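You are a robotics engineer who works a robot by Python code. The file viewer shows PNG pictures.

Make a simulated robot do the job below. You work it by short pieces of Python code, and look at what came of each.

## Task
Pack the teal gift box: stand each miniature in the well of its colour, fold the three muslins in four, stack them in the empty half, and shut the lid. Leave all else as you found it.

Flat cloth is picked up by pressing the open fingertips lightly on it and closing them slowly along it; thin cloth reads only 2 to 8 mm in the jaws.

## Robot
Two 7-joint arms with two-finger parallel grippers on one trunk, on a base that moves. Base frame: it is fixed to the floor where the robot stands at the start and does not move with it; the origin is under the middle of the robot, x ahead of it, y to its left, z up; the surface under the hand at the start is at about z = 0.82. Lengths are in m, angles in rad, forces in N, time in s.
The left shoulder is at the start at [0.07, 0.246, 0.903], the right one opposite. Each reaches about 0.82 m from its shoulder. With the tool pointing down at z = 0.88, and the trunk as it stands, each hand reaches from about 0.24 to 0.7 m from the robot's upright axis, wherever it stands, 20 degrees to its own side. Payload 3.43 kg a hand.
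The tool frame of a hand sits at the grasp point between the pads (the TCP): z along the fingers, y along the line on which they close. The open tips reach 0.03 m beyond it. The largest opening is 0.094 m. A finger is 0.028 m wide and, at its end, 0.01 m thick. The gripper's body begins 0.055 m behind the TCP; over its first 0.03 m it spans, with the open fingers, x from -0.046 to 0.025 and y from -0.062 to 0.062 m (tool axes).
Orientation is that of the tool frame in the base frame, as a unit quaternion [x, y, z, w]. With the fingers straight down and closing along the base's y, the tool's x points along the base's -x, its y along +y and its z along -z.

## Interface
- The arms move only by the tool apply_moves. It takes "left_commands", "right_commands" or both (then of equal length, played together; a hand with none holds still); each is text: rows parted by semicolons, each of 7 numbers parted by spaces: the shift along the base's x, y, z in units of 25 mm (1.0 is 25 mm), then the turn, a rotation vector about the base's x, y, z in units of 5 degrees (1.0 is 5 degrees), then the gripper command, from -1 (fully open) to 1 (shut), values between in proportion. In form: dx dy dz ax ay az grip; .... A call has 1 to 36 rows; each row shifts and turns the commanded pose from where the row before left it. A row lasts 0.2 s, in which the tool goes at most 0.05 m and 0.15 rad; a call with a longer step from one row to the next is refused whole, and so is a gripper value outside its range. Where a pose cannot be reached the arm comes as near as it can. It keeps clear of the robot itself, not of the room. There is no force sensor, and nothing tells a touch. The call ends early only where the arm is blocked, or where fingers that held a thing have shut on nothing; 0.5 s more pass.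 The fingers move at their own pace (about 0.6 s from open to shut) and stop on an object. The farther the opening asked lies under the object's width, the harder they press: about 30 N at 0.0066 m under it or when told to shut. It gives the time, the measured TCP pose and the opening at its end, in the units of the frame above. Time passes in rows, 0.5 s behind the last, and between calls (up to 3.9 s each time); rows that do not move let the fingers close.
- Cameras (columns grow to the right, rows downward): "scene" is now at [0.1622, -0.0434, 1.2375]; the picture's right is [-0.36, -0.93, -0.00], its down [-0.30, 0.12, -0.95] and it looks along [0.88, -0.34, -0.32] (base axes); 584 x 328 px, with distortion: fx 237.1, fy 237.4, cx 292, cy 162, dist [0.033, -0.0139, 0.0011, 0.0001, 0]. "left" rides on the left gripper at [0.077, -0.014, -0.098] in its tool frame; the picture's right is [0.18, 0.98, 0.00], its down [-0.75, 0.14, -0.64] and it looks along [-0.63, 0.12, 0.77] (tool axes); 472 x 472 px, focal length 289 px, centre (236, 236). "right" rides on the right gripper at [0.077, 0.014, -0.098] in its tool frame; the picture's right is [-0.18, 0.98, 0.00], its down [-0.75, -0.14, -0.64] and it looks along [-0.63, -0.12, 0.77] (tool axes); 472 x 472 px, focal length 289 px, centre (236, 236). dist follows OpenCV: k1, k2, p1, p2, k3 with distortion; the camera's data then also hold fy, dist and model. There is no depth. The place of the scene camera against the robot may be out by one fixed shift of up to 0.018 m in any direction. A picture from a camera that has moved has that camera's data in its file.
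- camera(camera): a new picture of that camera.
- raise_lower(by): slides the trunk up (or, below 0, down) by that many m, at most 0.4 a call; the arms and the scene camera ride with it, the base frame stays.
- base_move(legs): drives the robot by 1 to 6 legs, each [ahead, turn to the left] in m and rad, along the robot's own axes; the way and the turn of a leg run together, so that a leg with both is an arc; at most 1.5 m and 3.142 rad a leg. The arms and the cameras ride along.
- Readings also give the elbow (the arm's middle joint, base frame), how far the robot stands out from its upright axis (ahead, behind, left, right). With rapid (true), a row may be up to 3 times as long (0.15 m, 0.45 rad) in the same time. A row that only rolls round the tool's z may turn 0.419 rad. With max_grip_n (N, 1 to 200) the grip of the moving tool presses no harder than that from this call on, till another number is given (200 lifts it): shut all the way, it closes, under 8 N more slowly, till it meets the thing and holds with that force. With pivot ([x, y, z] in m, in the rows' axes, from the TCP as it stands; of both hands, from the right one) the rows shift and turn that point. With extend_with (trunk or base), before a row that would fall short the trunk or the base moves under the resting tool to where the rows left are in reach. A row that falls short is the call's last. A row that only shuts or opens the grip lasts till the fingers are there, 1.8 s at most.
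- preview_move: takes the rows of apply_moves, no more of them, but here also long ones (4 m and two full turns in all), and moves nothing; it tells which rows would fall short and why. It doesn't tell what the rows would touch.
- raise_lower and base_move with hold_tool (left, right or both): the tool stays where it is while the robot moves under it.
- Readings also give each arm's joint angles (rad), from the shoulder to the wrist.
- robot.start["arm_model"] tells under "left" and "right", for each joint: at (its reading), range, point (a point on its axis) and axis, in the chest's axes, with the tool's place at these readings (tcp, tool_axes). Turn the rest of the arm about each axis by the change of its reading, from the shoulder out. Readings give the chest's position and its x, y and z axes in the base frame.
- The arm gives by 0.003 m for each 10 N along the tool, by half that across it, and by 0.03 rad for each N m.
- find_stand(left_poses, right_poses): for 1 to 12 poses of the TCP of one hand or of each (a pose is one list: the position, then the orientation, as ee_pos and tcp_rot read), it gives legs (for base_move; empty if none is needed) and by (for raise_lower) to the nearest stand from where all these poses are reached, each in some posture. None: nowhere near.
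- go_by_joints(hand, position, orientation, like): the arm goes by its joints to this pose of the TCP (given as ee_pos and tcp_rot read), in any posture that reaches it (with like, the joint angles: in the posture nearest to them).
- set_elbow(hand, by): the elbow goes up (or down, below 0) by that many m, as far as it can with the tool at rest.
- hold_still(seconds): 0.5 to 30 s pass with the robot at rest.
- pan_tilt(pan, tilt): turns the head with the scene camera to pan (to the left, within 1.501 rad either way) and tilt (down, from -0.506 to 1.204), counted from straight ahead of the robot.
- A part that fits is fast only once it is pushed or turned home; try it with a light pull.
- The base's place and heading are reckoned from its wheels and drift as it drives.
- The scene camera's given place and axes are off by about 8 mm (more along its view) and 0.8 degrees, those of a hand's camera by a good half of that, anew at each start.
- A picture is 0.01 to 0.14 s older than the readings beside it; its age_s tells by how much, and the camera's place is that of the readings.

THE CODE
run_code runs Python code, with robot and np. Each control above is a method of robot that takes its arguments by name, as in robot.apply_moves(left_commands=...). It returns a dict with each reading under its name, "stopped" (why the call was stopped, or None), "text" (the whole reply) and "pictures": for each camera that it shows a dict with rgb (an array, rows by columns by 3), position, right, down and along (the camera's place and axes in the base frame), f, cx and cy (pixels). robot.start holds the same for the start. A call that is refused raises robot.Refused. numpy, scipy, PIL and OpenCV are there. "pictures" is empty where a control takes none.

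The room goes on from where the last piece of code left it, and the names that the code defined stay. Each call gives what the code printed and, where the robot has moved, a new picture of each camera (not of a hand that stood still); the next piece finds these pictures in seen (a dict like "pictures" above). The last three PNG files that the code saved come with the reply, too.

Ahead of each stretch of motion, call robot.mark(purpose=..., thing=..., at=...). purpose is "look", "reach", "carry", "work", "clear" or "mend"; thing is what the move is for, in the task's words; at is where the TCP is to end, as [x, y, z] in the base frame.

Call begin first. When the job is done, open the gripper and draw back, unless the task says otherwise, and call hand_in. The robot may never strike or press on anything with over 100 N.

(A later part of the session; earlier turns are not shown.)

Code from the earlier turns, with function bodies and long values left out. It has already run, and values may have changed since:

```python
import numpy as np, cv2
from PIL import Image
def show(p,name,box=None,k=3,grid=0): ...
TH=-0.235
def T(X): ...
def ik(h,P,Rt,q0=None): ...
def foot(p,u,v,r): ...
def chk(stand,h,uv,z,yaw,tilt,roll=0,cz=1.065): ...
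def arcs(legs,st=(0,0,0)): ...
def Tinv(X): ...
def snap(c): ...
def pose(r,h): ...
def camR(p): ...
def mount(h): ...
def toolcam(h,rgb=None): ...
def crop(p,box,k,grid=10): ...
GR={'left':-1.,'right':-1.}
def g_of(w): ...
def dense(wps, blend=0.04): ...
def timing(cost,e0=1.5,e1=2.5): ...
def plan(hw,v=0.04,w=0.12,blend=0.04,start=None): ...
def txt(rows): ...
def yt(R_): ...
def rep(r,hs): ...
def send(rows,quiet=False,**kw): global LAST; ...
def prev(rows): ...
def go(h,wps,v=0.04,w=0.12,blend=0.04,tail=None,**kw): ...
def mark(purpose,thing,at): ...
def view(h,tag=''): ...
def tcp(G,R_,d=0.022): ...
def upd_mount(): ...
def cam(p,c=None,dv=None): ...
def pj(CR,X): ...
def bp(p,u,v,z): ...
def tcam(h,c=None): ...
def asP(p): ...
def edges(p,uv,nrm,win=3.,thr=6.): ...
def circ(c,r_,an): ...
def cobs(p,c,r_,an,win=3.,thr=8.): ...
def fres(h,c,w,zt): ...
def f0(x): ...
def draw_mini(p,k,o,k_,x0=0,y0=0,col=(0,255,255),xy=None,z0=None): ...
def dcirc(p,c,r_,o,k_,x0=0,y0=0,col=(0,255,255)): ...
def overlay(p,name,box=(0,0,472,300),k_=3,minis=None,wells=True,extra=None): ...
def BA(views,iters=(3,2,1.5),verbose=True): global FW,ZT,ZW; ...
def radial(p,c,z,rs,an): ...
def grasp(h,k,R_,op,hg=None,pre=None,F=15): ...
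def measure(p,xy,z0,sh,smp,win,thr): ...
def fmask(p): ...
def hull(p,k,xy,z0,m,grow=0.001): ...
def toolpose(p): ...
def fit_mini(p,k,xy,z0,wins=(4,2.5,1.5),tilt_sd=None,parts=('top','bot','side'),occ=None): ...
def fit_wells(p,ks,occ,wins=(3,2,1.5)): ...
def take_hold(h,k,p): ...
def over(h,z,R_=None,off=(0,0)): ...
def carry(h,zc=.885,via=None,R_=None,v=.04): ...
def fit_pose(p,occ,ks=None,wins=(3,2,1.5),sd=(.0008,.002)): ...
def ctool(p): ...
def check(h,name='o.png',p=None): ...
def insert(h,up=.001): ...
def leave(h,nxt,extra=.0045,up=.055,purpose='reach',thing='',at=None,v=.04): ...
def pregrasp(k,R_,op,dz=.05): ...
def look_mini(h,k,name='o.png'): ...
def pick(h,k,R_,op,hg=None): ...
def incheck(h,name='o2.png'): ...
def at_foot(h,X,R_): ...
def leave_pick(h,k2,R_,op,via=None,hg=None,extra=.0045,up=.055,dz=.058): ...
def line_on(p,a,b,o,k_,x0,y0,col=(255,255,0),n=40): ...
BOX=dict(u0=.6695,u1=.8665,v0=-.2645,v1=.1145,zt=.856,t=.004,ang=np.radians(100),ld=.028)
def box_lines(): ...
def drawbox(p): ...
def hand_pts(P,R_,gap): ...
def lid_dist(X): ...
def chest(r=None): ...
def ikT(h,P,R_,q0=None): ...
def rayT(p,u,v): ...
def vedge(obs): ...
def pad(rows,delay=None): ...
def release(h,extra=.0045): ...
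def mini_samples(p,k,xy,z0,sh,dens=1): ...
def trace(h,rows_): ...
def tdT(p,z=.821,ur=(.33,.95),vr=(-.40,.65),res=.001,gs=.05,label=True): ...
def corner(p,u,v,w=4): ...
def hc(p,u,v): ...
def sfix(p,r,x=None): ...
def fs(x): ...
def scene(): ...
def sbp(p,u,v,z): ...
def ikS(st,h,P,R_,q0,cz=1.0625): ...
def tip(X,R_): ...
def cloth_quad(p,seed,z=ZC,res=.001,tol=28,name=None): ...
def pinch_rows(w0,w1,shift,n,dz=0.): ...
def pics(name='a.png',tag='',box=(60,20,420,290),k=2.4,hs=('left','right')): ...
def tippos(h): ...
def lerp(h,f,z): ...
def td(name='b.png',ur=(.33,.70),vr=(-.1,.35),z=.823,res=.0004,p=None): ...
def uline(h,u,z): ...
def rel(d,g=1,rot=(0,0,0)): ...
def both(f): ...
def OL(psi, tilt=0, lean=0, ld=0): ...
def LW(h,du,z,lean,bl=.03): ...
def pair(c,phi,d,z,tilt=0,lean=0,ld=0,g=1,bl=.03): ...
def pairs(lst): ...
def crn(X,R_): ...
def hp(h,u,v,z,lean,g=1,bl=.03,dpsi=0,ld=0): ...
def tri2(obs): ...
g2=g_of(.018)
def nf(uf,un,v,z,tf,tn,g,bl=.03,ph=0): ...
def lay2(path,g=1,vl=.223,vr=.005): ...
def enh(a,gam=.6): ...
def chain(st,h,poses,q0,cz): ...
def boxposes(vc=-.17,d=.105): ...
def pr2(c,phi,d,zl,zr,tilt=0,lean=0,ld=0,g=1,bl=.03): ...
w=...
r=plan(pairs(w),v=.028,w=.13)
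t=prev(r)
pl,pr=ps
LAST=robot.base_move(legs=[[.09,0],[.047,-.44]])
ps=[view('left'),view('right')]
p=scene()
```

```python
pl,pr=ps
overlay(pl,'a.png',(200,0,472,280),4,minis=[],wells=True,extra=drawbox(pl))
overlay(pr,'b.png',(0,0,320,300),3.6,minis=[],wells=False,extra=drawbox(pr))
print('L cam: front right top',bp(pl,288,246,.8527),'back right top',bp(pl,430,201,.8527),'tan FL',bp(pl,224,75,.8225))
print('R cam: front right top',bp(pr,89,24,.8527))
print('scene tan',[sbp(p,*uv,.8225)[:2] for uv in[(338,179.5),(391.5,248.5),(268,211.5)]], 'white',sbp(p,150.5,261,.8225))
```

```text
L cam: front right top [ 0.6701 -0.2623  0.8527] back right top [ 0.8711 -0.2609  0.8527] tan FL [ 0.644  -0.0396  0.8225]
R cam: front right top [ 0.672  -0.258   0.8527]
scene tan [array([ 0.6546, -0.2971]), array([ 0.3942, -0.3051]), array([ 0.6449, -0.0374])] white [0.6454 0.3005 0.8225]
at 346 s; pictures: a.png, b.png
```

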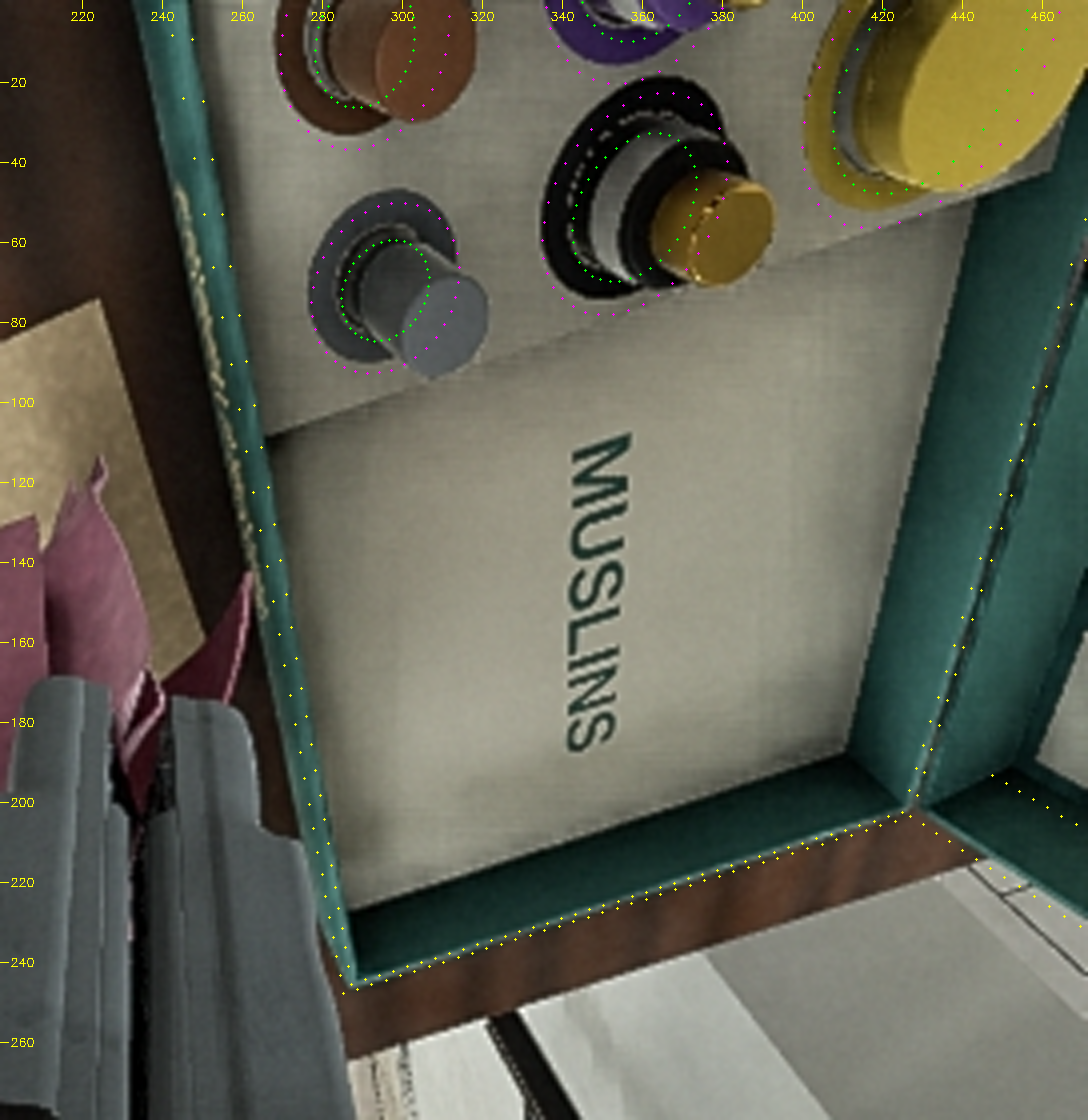

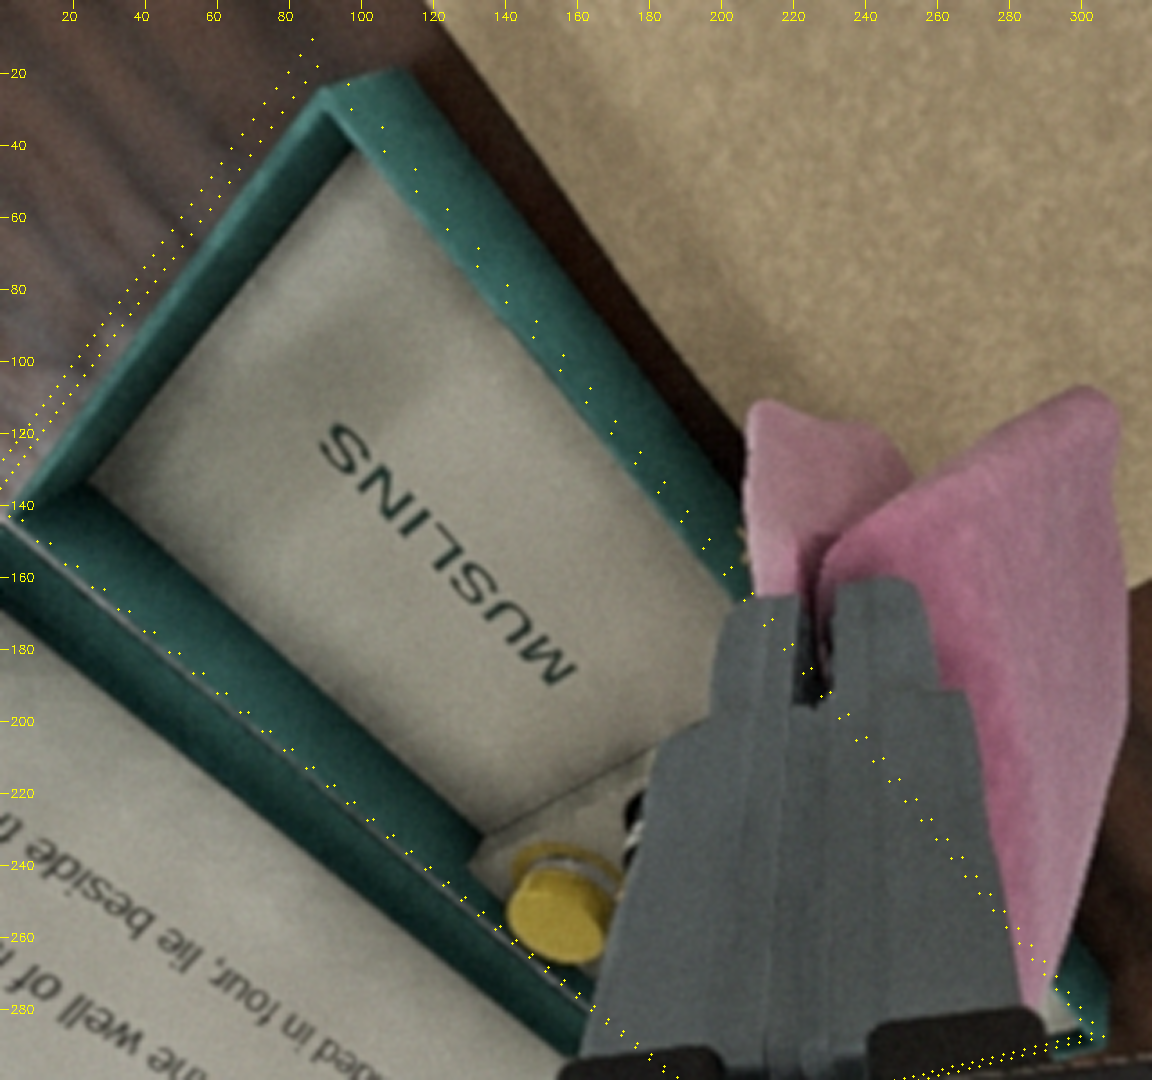

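```python
BOX.update(u0=.668,u1=.869,v0=-.261,v1=.118)
VC=-.166
def bx(u,z,lean,d=.104,du=0,dz=0,g=1,bl=.03,vc=None,tilt=.03,phi=np.pi/2):
    vc=VC if vc is None else vc
    o=pair((u,vc),phi,d,z,tilt,lean,0,g,bl);l=pair((u+du,vc),phi,d,z+dz,tilt,lean,0,g,bl);o['left']=l['left'];return o
def cam_pts(P,R_,h):
    c=np.array([.077,-.014 if h=='left' else .014,-.098]);g=np.array(np.meshgrid([-.05,-.02,0,.022],[-.022,0,.022],[-.04,-.02,0,.012])).reshape(3,-1).T
    return (c+g)@R_.T+P
def box_clear(X):
    b=BOX;ds=[]
    for lo,hi in[((b['u0'],b['v0'],.8),(b['u0']+.0035,b['v1'],b['zt'])),((b['u1']-.0035,b['v0'],.8),(b['u1'],b['v1'],b['zt'])),((b['u0'],b['v0'],.8),(b['u1'],b['v0']+.0035,b['zt'])),((b['u0']+.015,-.072,.8),(b['u1'],b['v1'],.881))]:
        d=np.maximum(np.array(lo)-X,X-np.array(hi));ds.append((np.linalg.norm(np.maximum(d,0),axis=1)+np.minimum(d.max(1),0)).min())
    return np.round(ds,4)
def dense_hand(P,R_,gap):
    o=[]
    def bx_(x0,x1,y0,y1,z0,z1,n):
        o.append(np.array(np.meshgrid(np.linspace(x0,x1,3),np.linspace(y0,y1,9),np.linspace(z0,z1,n))).reshape(3,-1).T)
    bx_(-.014,.014,-gap/2-.01,gap/2+.01,.012,.03,7);bx_(-.014,.014,-gap/2-.021,gap/2+.021,-.055,.012,30)
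    return np.vstack([np.vstack(o)@R_.T+P,hand_pts(P,R_,gap)])
def chk(rows):
    for h in rows:
        X=np.vstack([np.vstack([dense_hand(P,R_,max(g,.003)),cam_pts(P,R_,h)]) for P,R_,g in trace(h,rows[h])])
        print(h,'rows',len(rows[h]),'zmin %.4f lid %.4f'%(X[:,2].min(),lid_dist(X)),'front/back/right/minis',box_clear(X))
w1=[bx(.69,1.008,.38,dz=-.012,vc=-.16),bx(.84,.99,.62,dz=-.012),bx(.862,.962,.62,dz=-.012)]
r=plan(pairs(w1),v=.032,w=.12);t=prev(r);print(t[:300]);chk(r)
```

```text
every row is in reach
left rows 12 zmin 0.9430 lid 0.0172 front/back/right/minis [0.1372 0.0912 0.1583 0.068 ]
right rows 12 zmin 0.9550 lid 0.0195 front/back/right/minis [0.1495 0.1031 0.1054 0.1517]
at 346 s; pictures: scene
```

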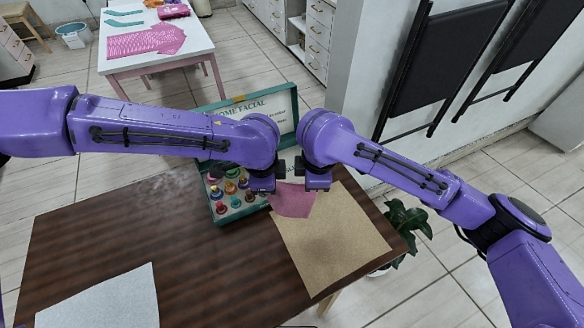

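```python
mark('carry','pink muslin',[.845,VC,.985])
send(r);ps=pics('a.png',box=(60,0,420,330),k=2.3);p=scene();show(p,'c.png',(200,70,360,220),6,10)
```

```text
t 348.7 rows 12
  left [ 0.8448 -0.1143  0.9742] yaw/tilt/roll [-1.569  0.041  0.614] gap 0.0064 q [ 1.75  0.08  0.92  1.04 -1.42 -1.16  0.3 ] elb [0.6  0.17 1.26]
  right [ 0.8446 -0.2194  0.9863] yaw/tilt/roll [ 1.572  0.041 -0.621] gap 0.0032 q [ 1.24  0.01  2.09  0.68 -1.91 -1.17 -1.11] elb [ 0.4  -0.25  1.14]
at 349 s; pictures: scene, right, left, a.png, c.png
```

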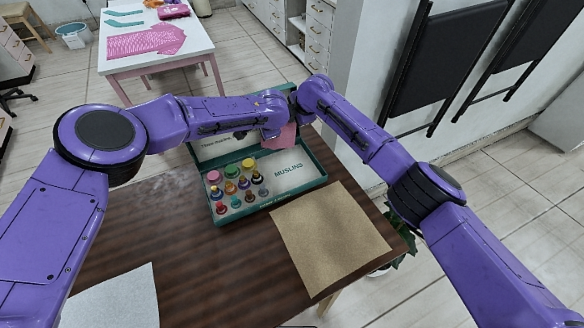

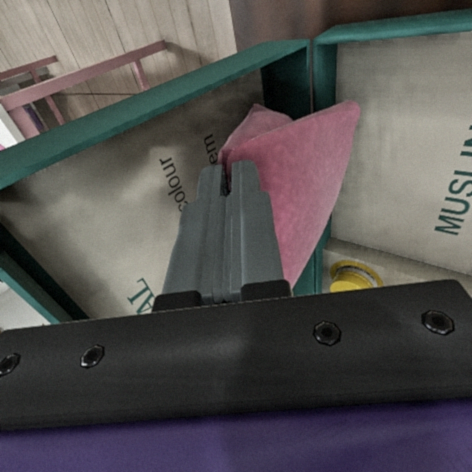

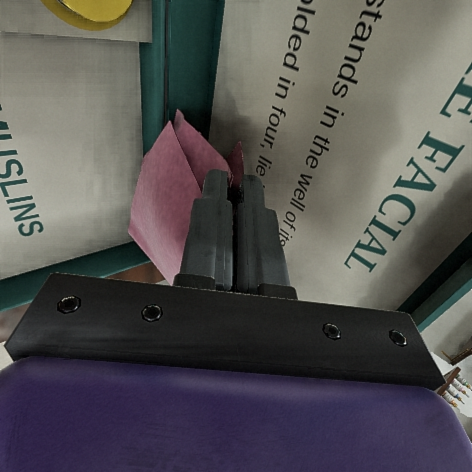

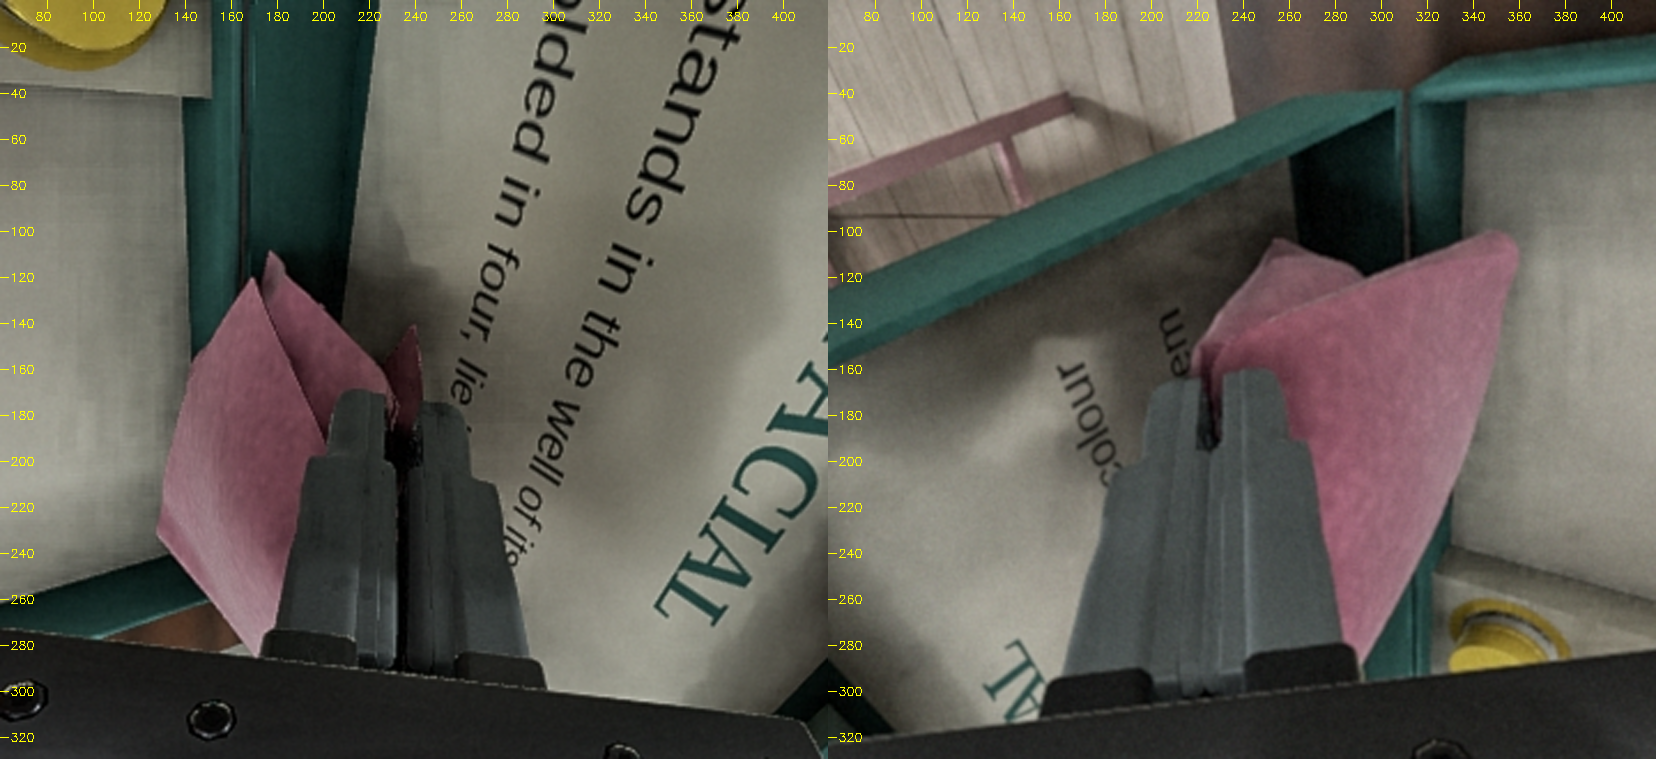

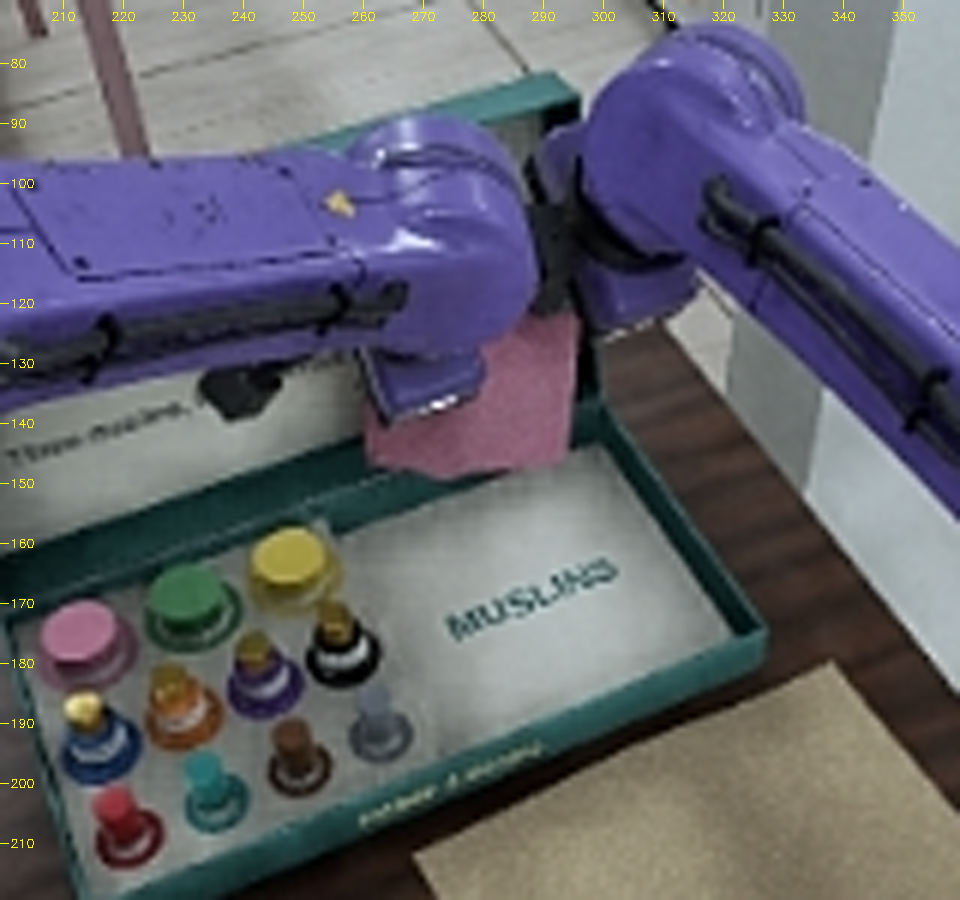

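```python
w2=[bx(.856,.934,.62,dz=-.012,bl=.015),bx(.81,.914,.62,dz=-.011,du=.003),bx(.765,.879,.62,dz=-.006,du=.008),bx(.731,.833,.62,du=.011,bl=0)]
r1=plan(pairs(w2),v=.018)
for h in r1: r1[h].append(rel([0,0,.005],g2))
st={h:(w2[-1][h][0]+[0,0,.005],w2[-1][h][1]) for h in r1}
GR0=dict(GR);GR['left']=GR['right']=g2
r2=plan(pairs([bx(.712,.862,.62,du=.006,g=g2,bl=.015),bx(.675,.90,.55,d=.115,g=g2)]),v=.02,start=st);GR.update(GR0)
rows={h:r1[h]+r2[h] for h in r1}
t=prev(rows);print(t[:300]);chk(rows)
```

```text
every row is in reach
left rows 21 zmin 0.8260 lid 0.0172 front/back/right/minis [0.0128 0.0647 0.1037 0.0181]
right rows 21 zmin 0.8260 lid 0.0196 front/back/right/minis [0.0088 0.0756 0.0243 0.1045]
at 349 s; pictures: scene
```

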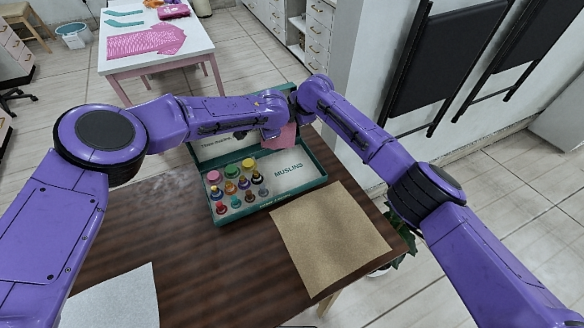

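```python
mark('carry','pink muslin',[.719,VC,.857])
send({h:r1[h][:-1] for h in r1});ps=pics('a.png',box=(0,0,472,330),k=1.8)
Image.fromarray(np.hstack([tdT(p_,.828,(.65,.90),(-.29,-.04),.0003) for p_ in ps])).save('b.png')
```

```text
t 351.9 rows 13
  left [ 0.7249 -0.1128  0.857 ] yaw/tilt/roll [-1.572  0.029  0.624] gap 0.0064 q [ 1.66 -0.03  0.78  1.32 -1.66 -1.16  0.83] elb [0.59 0.15 1.23]
  right [ 0.7132 -0.2181  0.858 ] yaw/tilt/roll [ 1.567  0.038 -0.62 ] gap 0.0032 q [ 0.83  0.44  2.01  1.4  -2.17 -1.1  -0.8 ] elb [ 0.29 -0.33  1.05]
at 352 s; pictures: scene, right, left, a.png, b.png
```

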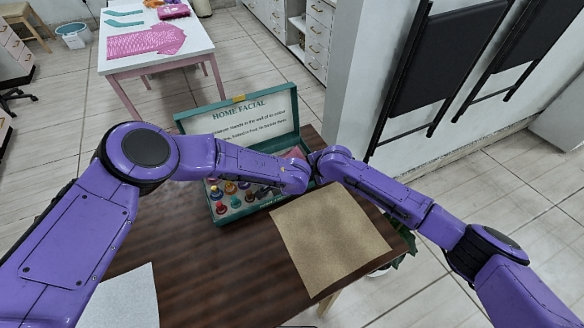

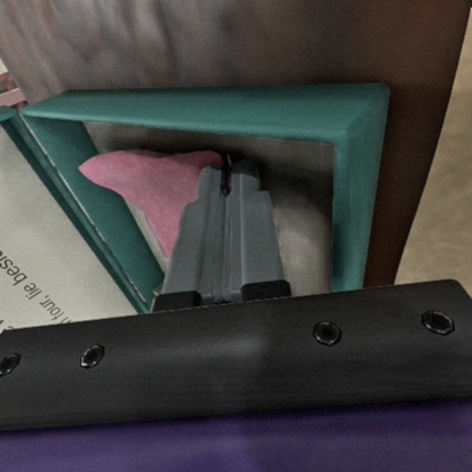

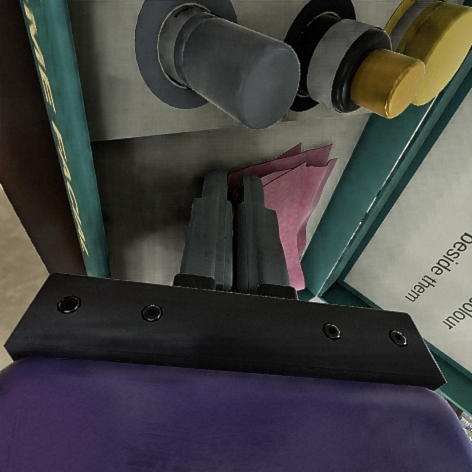

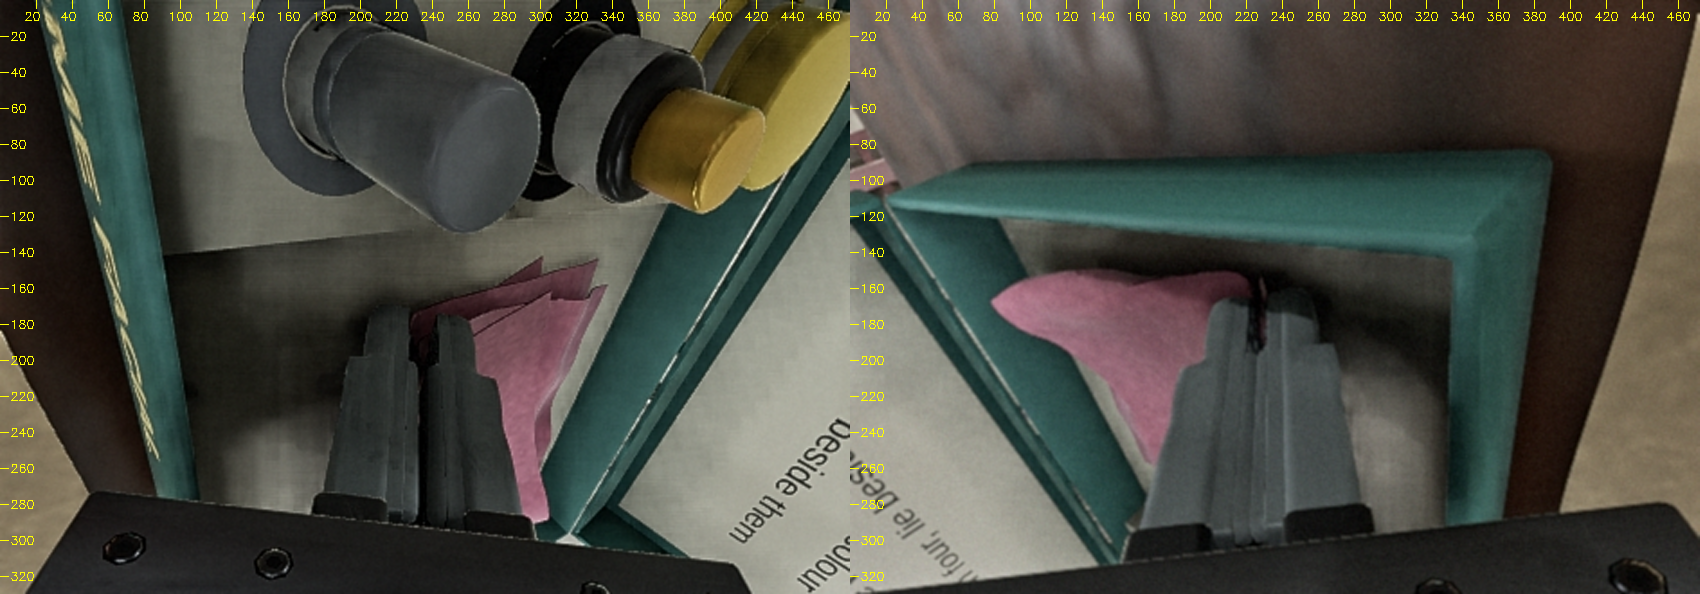

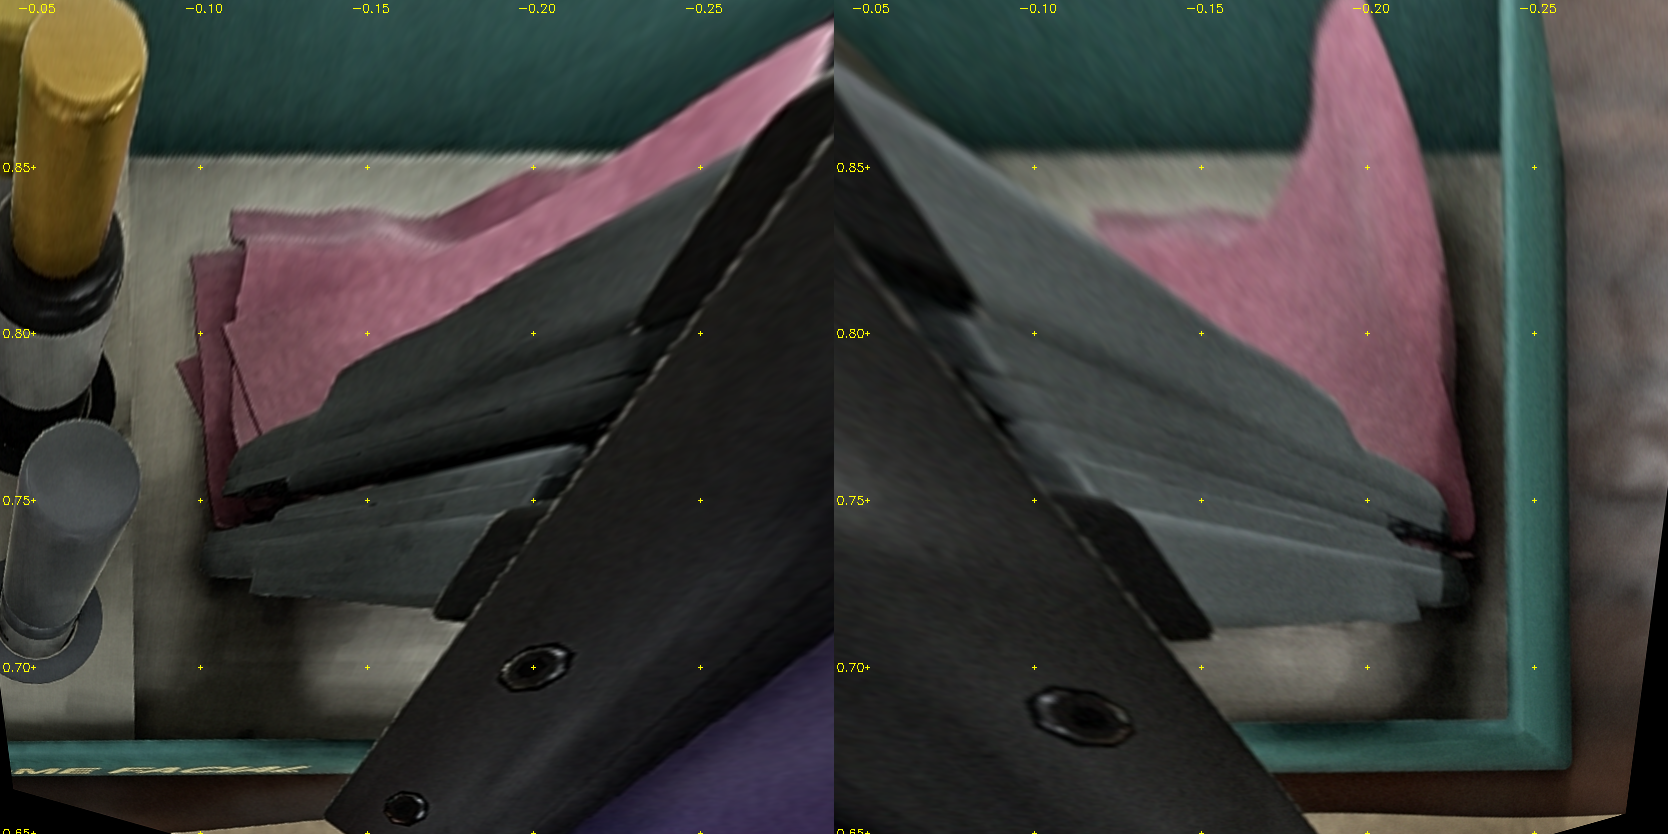

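```python
mark('mend','pink muslin',[.725,-.101,.86])
r={'left':[rel([0,0,.004],g2),rel([0,.005,0],g2),rel([0,.007,0],g2)]}
chk(r);t=prev(r);assert 'every row' in t
send(r);pl=view('left')
a=np.mean([view('left')['rgb'].astype(float) for _ in range(3)],0).astype(np.uint8)
Image.fromarray(enh(crop(a,(170,120,350,300),6,10),.6)).save('a.png')
```

```text
left rows 3 zmin 0.8253 lid 0.1111 front/back/right/minis [0.0182 0.1075 0.1044 0.0138]
t 353.0 rows 3
  left [ 0.7243 -0.1007  0.8613] yaw/tilt/roll [-1.571  0.032  0.626] gap 0.0182 q [ 1.69  0.    0.76  1.38 -1.68 -1.16  0.86] elb [0.6  0.16 1.24]
at 353 s; pictures: scene, left, a.png
```

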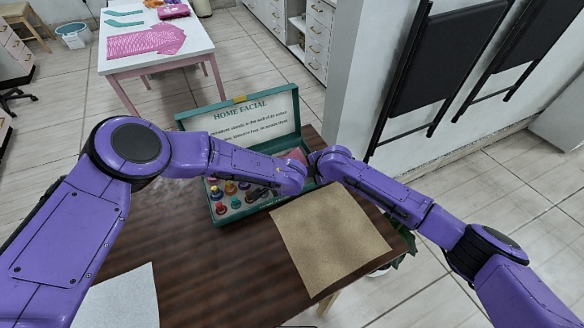

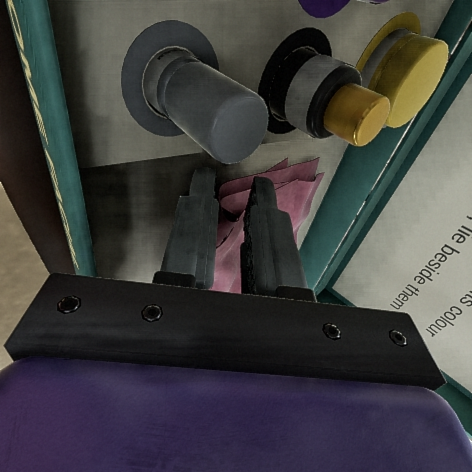

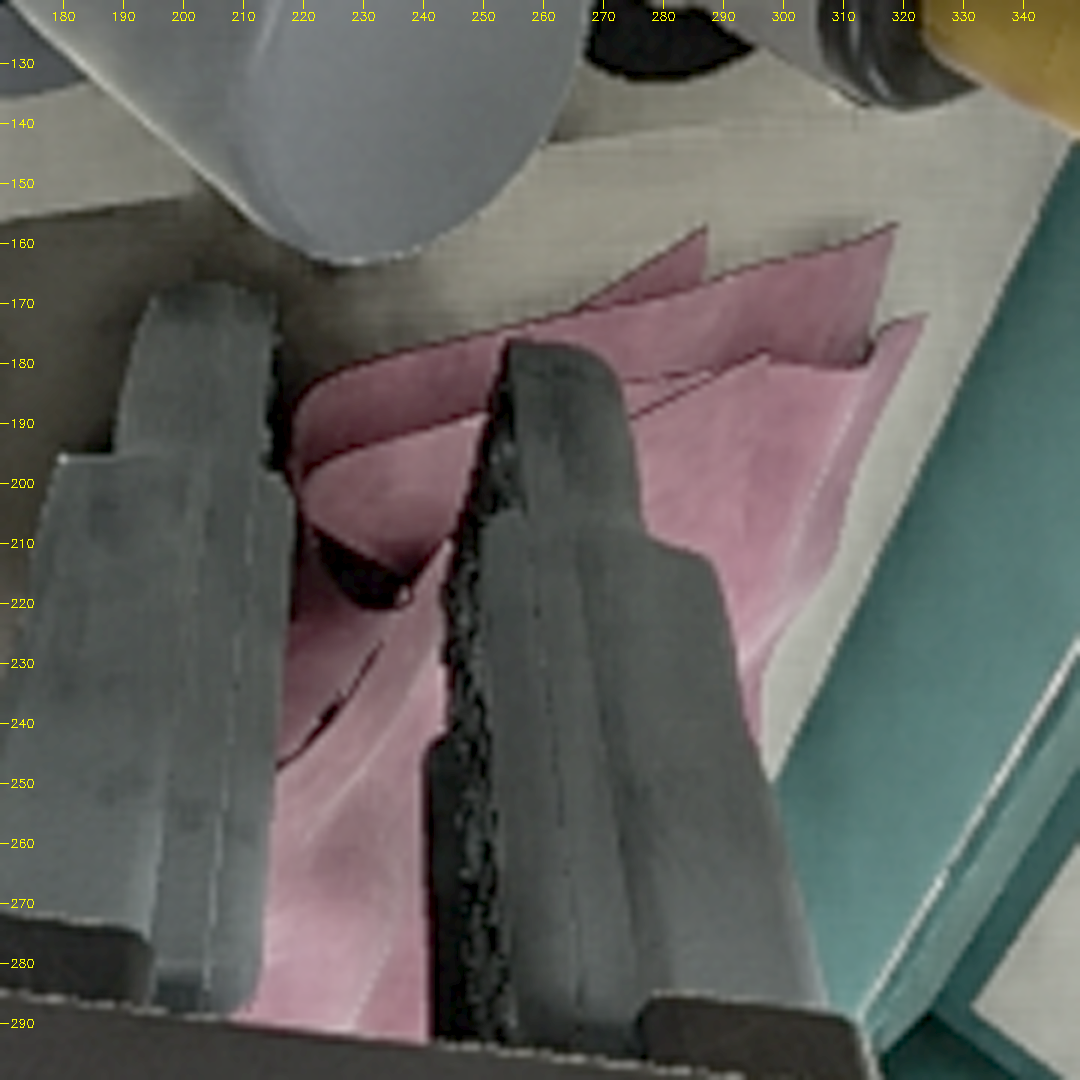

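```python
for z in(.826,.835,.845): print(z,bp(pl,219,197,z),bp(pl,221,186,z),bp(pl,233,220,z))
r={'left':[rel([.006,-.002,0],g2),rel([.002,0,-.002],g_of(.012)),rel([0,0,-.001],1)]}
chk(r);t=prev(r);assert 'every row' in t
send(r);pl=view('left')
a=np.mean([view('left')['rgb'].astype(float) for _ in range(3)],0).astype(np.uint8)
Image.fromarray(enh(crop(a,(170,120,350,300),6,10),.6)).save('a.png')
```

```text
0.826 [ 0.7429 -0.1114  0.826 ] [ 0.7429 -0.104   0.826 ] [ 0.7577 -0.1332  0.826 ]
0.835 [ 0.7356 -0.1036  0.835 ] [ 0.7356 -0.0968  0.835 ] [ 0.7492 -0.1236  0.835 ]
0.845 [ 0.7275 -0.095   0.845 ] [ 0.7275 -0.0889  0.845 ] [ 0.7397 -0.113   0.845 ]
left rows 3 zmin 0.8253 lid 0.1057 front/back/right/minis [0.0223 0.1021 0.1127 0.0102]
t 354.0 rows 3
  left [ 0.7324 -0.1028  0.8586] yaw/tilt/roll [-1.571  0.032  0.626] gap 0.0022 q [ 1.68 -0.    0.76  1.34 -1.67 -1.14  0.83] elb [0.6  0.16 1.23]
at 354 s; pictures: scene, left, a.png
```

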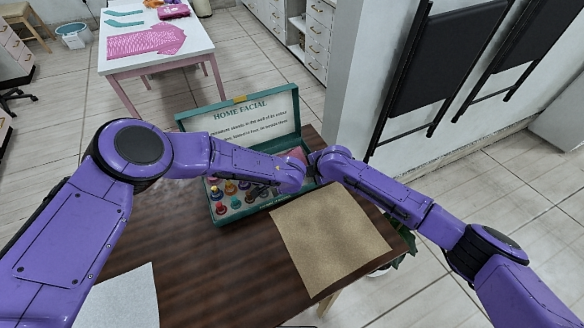

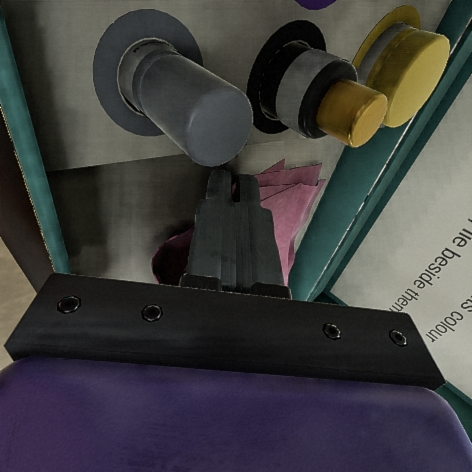

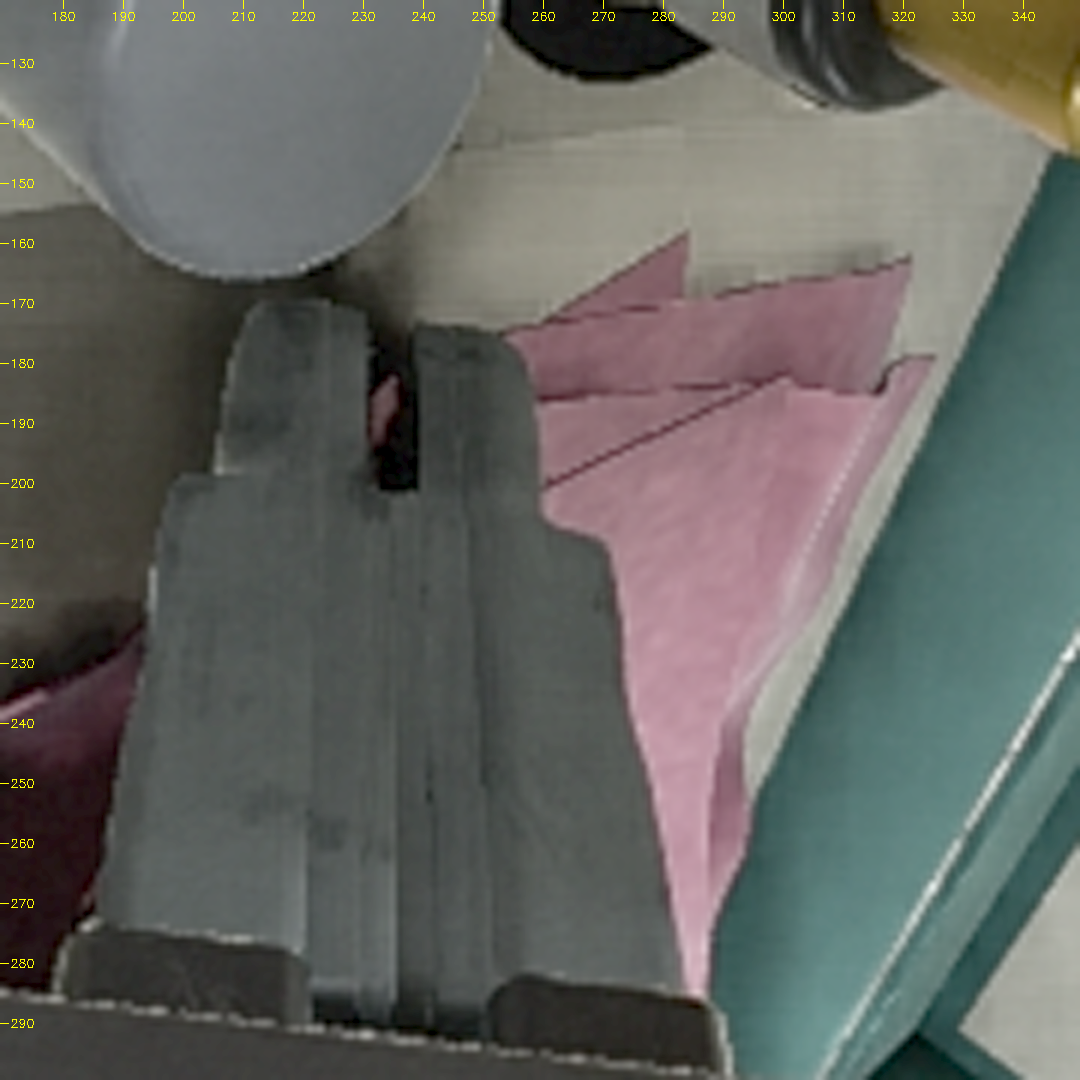

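```python
def avg(h,n=4):
    vs=[view(h) for _ in range(n)];q=dict(vs[-1]);q['rgb']=np.mean([v['rgb'].astype(float) for v in vs],0).astype(np.uint8);return q
pl,pr=avg('left'),avg('right')
Image.fromarray(enh(np.hstack([crop(pl,(100,130,350,300),3.6,20),crop(pr,(60,130,340,300),3.6,20)]),.5)).save('a.png')
for z in(.826,.836,.846): print(z,bp(pl,151,262,z),bp(pl,165,238,z),bp(pl,192,224,z))
p=scene();show(p,'c.png',(240,130,350,220),9,10)
```

```text
0.826 [ 0.7087 -0.1456  0.826 ] [ 0.7168 -0.1302  0.826 ] [ 0.733  -0.1257  0.826 ]
0.836 [ 0.7044 -0.1337  0.836 ] [ 0.7117 -0.1198  0.836 ] [ 0.7264 -0.1157  0.836 ]
0.846 [ 0.7001 -0.1218  0.846 ] [ 0.7066 -0.1093  0.846 ] [ 0.7197 -0.1056  0.846 ]
at 354 s; pictures: a.png, c.png
```

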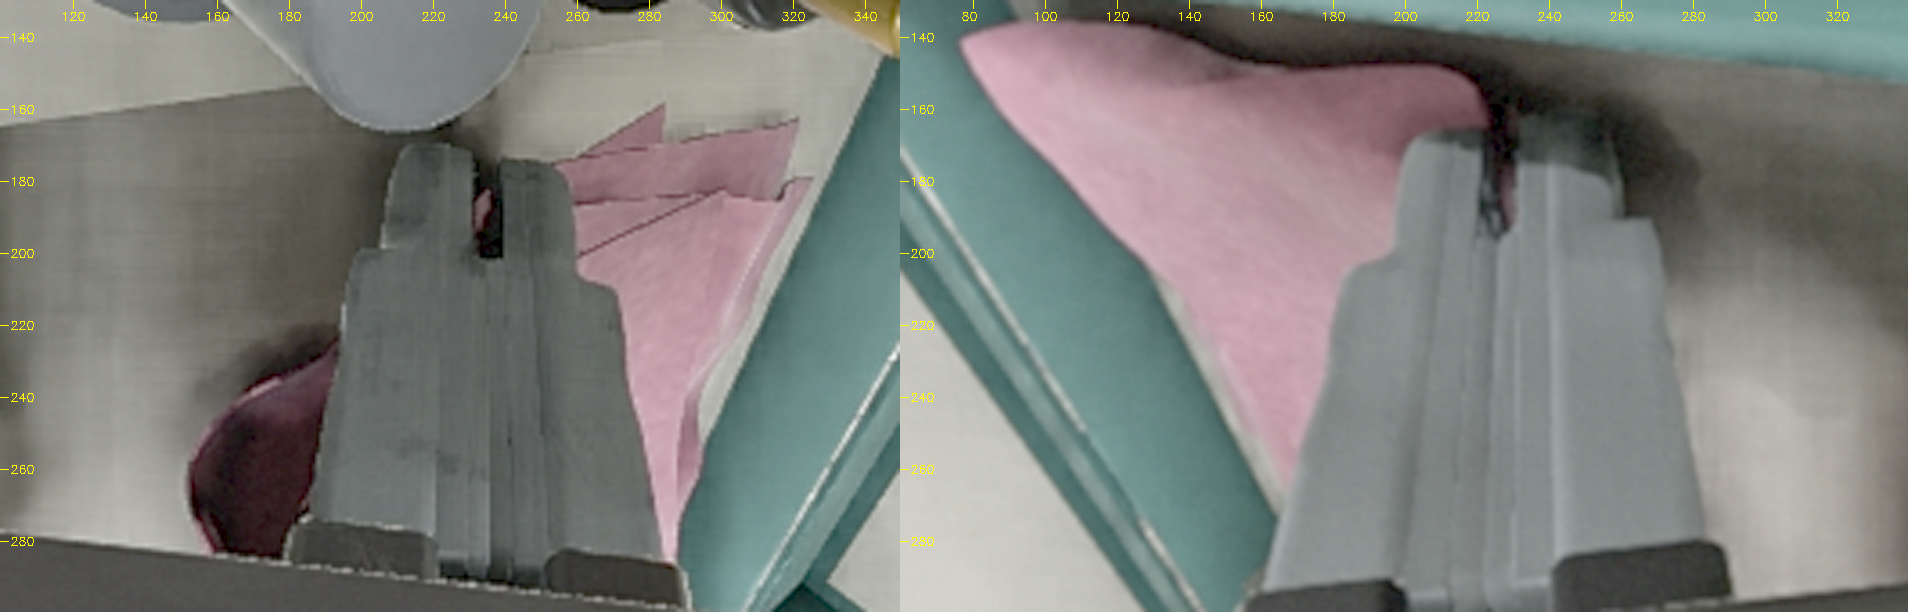

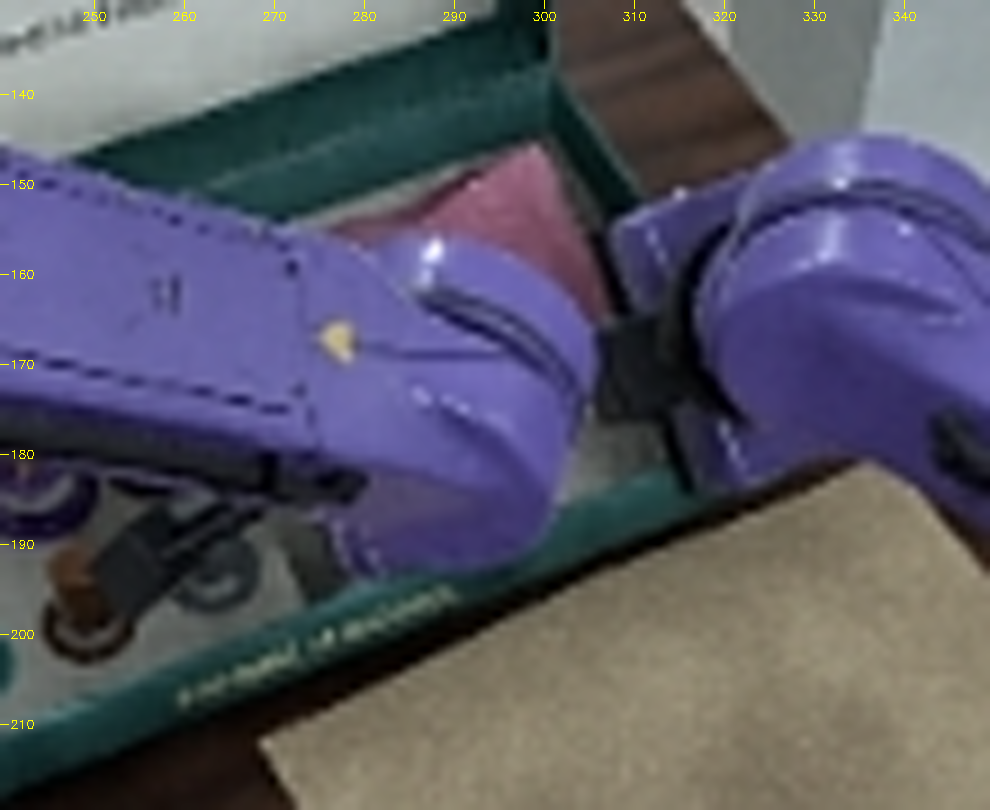

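```python
mark('mend','pink muslin',[.708,-.104,.861])
r=plan({'left':[(pose(LAST,'left')[0]+[-.025,-.001,.002],None,1)]},v=.03)
chk(r);t=prev(r);assert 'every row' in t
send(r);pl,pr=avg('left'),avg('right')
Image.fromarray(enh(np.hstack([crop(pl,(100,130,350,300),3.6,20),crop(pr,(60,130,340,300),3.6,20)]),.5)).save('a.png')
Image.fromarray(enh(tdT(pl,.826,(.67,.88),(-.22,-.06),.0003),.7)).save('b.png')
```

```text
left rows 3 zmin 0.8279 lid 0.1176 front/back/right/minis [0.0112 0.1136 0.1134 0.0131]
t 355.3 rows 3
  left [ 0.7072 -0.1035  0.8601] yaw/tilt/roll [-1.571  0.032  0.626] gap 0.0022 q [ 1.7  -0.02  0.76  1.41 -1.67 -1.18  0.91] elb [0.6  0.15 1.24]
at 355 s; pictures: scene, left, a.png, b.png
```

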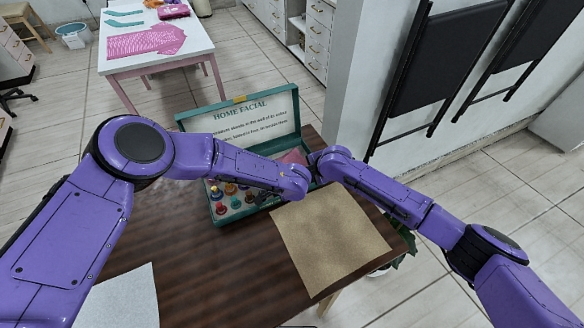

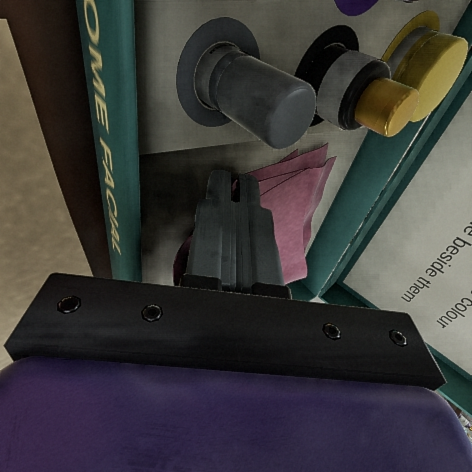

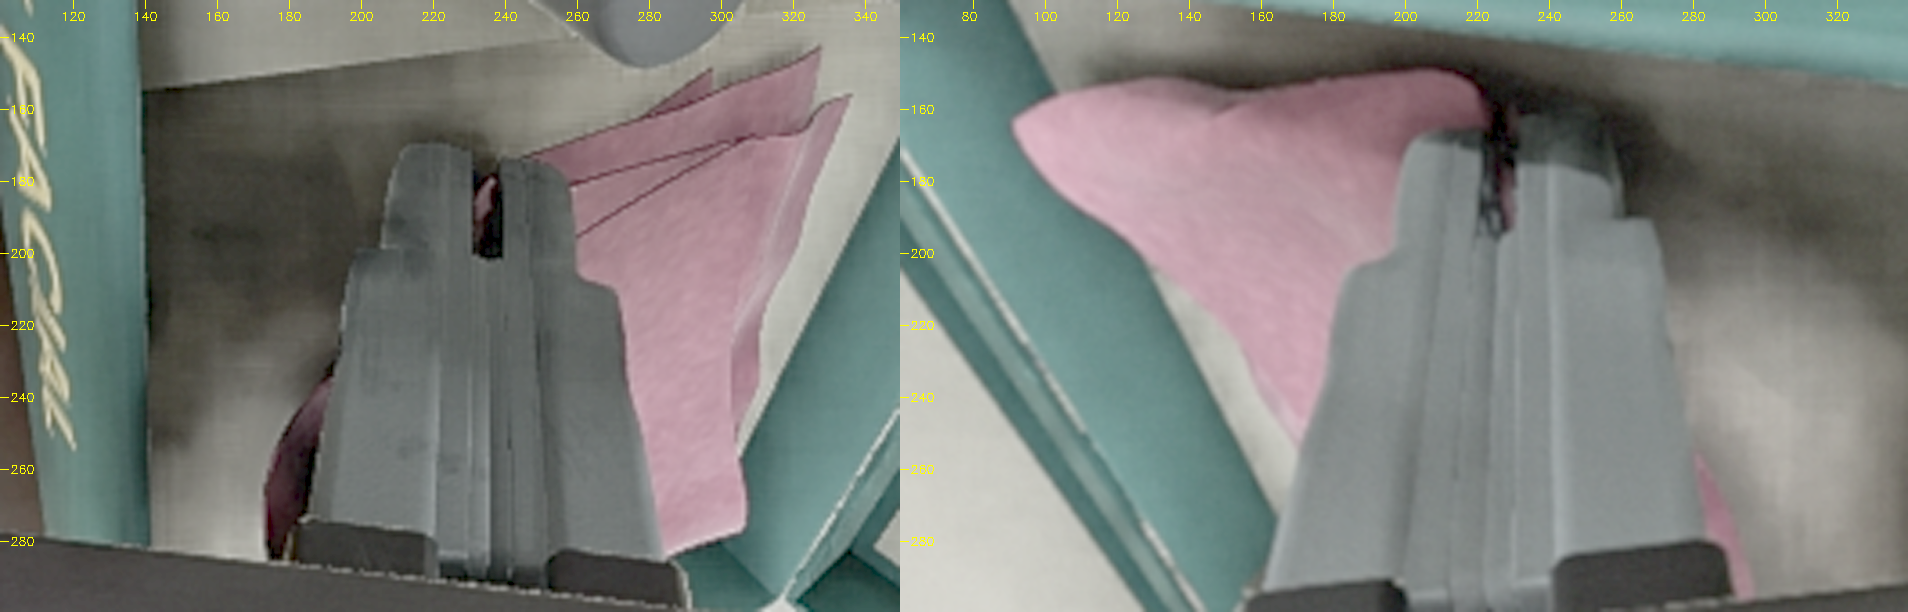

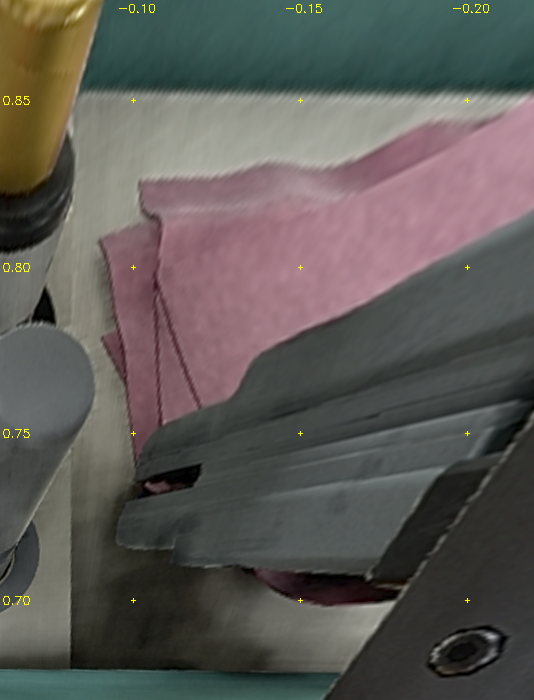

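```python
mark('mend','pink muslin',[.82,-.164,.975])
kw=dict(d=.114,vc=-.164)
w=[bx(.745,.875,.55,du=-.004,**kw),bx(.795,.93,.45,**kw),bx(.845,.958,.5,**kw)]
r=plan(pairs(w),v=.028);chk(r);t=prev(r);assert 'every row' in t
send(r);pl,pr=avg('left'),avg('right')
Image.fromarray(enh(np.hstack([crop(pl,(110,70,300,290),4,20),crop(pr,(190,70,380,290),4,20)]),.7)).save('a.png')
p=scene();show(p,'c.png',(240,100,320,170),12,10)
```

```text
left rows 9 zmin 0.8371 lid 0.0345 front/back/right/minis [0.019  0.1    0.1178 0.0174]
right rows 9 zmin 0.8350 lid 0.0345 front/back/right/minis [0.0226 0.0993 0.0237 0.106 ]
t 357.7 rows 9
  left [ 0.8311 -0.1065  0.9849] yaw/tilt/roll [-1.572  0.031  0.501] gap 0.0022 q [ 1.77  0.13  0.97  1.08 -1.29 -1.23  0.23] elb [0.61 0.19 1.26]
  right [ 0.8309 -0.2217  0.9842] yaw/tilt/roll [ 1.568  0.038 -0.499] gap 0.0032 q [ 1.28 -0.02  2.08  0.62 -1.81 -1.31 -1.09] elb [ 0.4  -0.24  1.15]
at 358 s; pictures: scene, right, left, a.png, c.png
```

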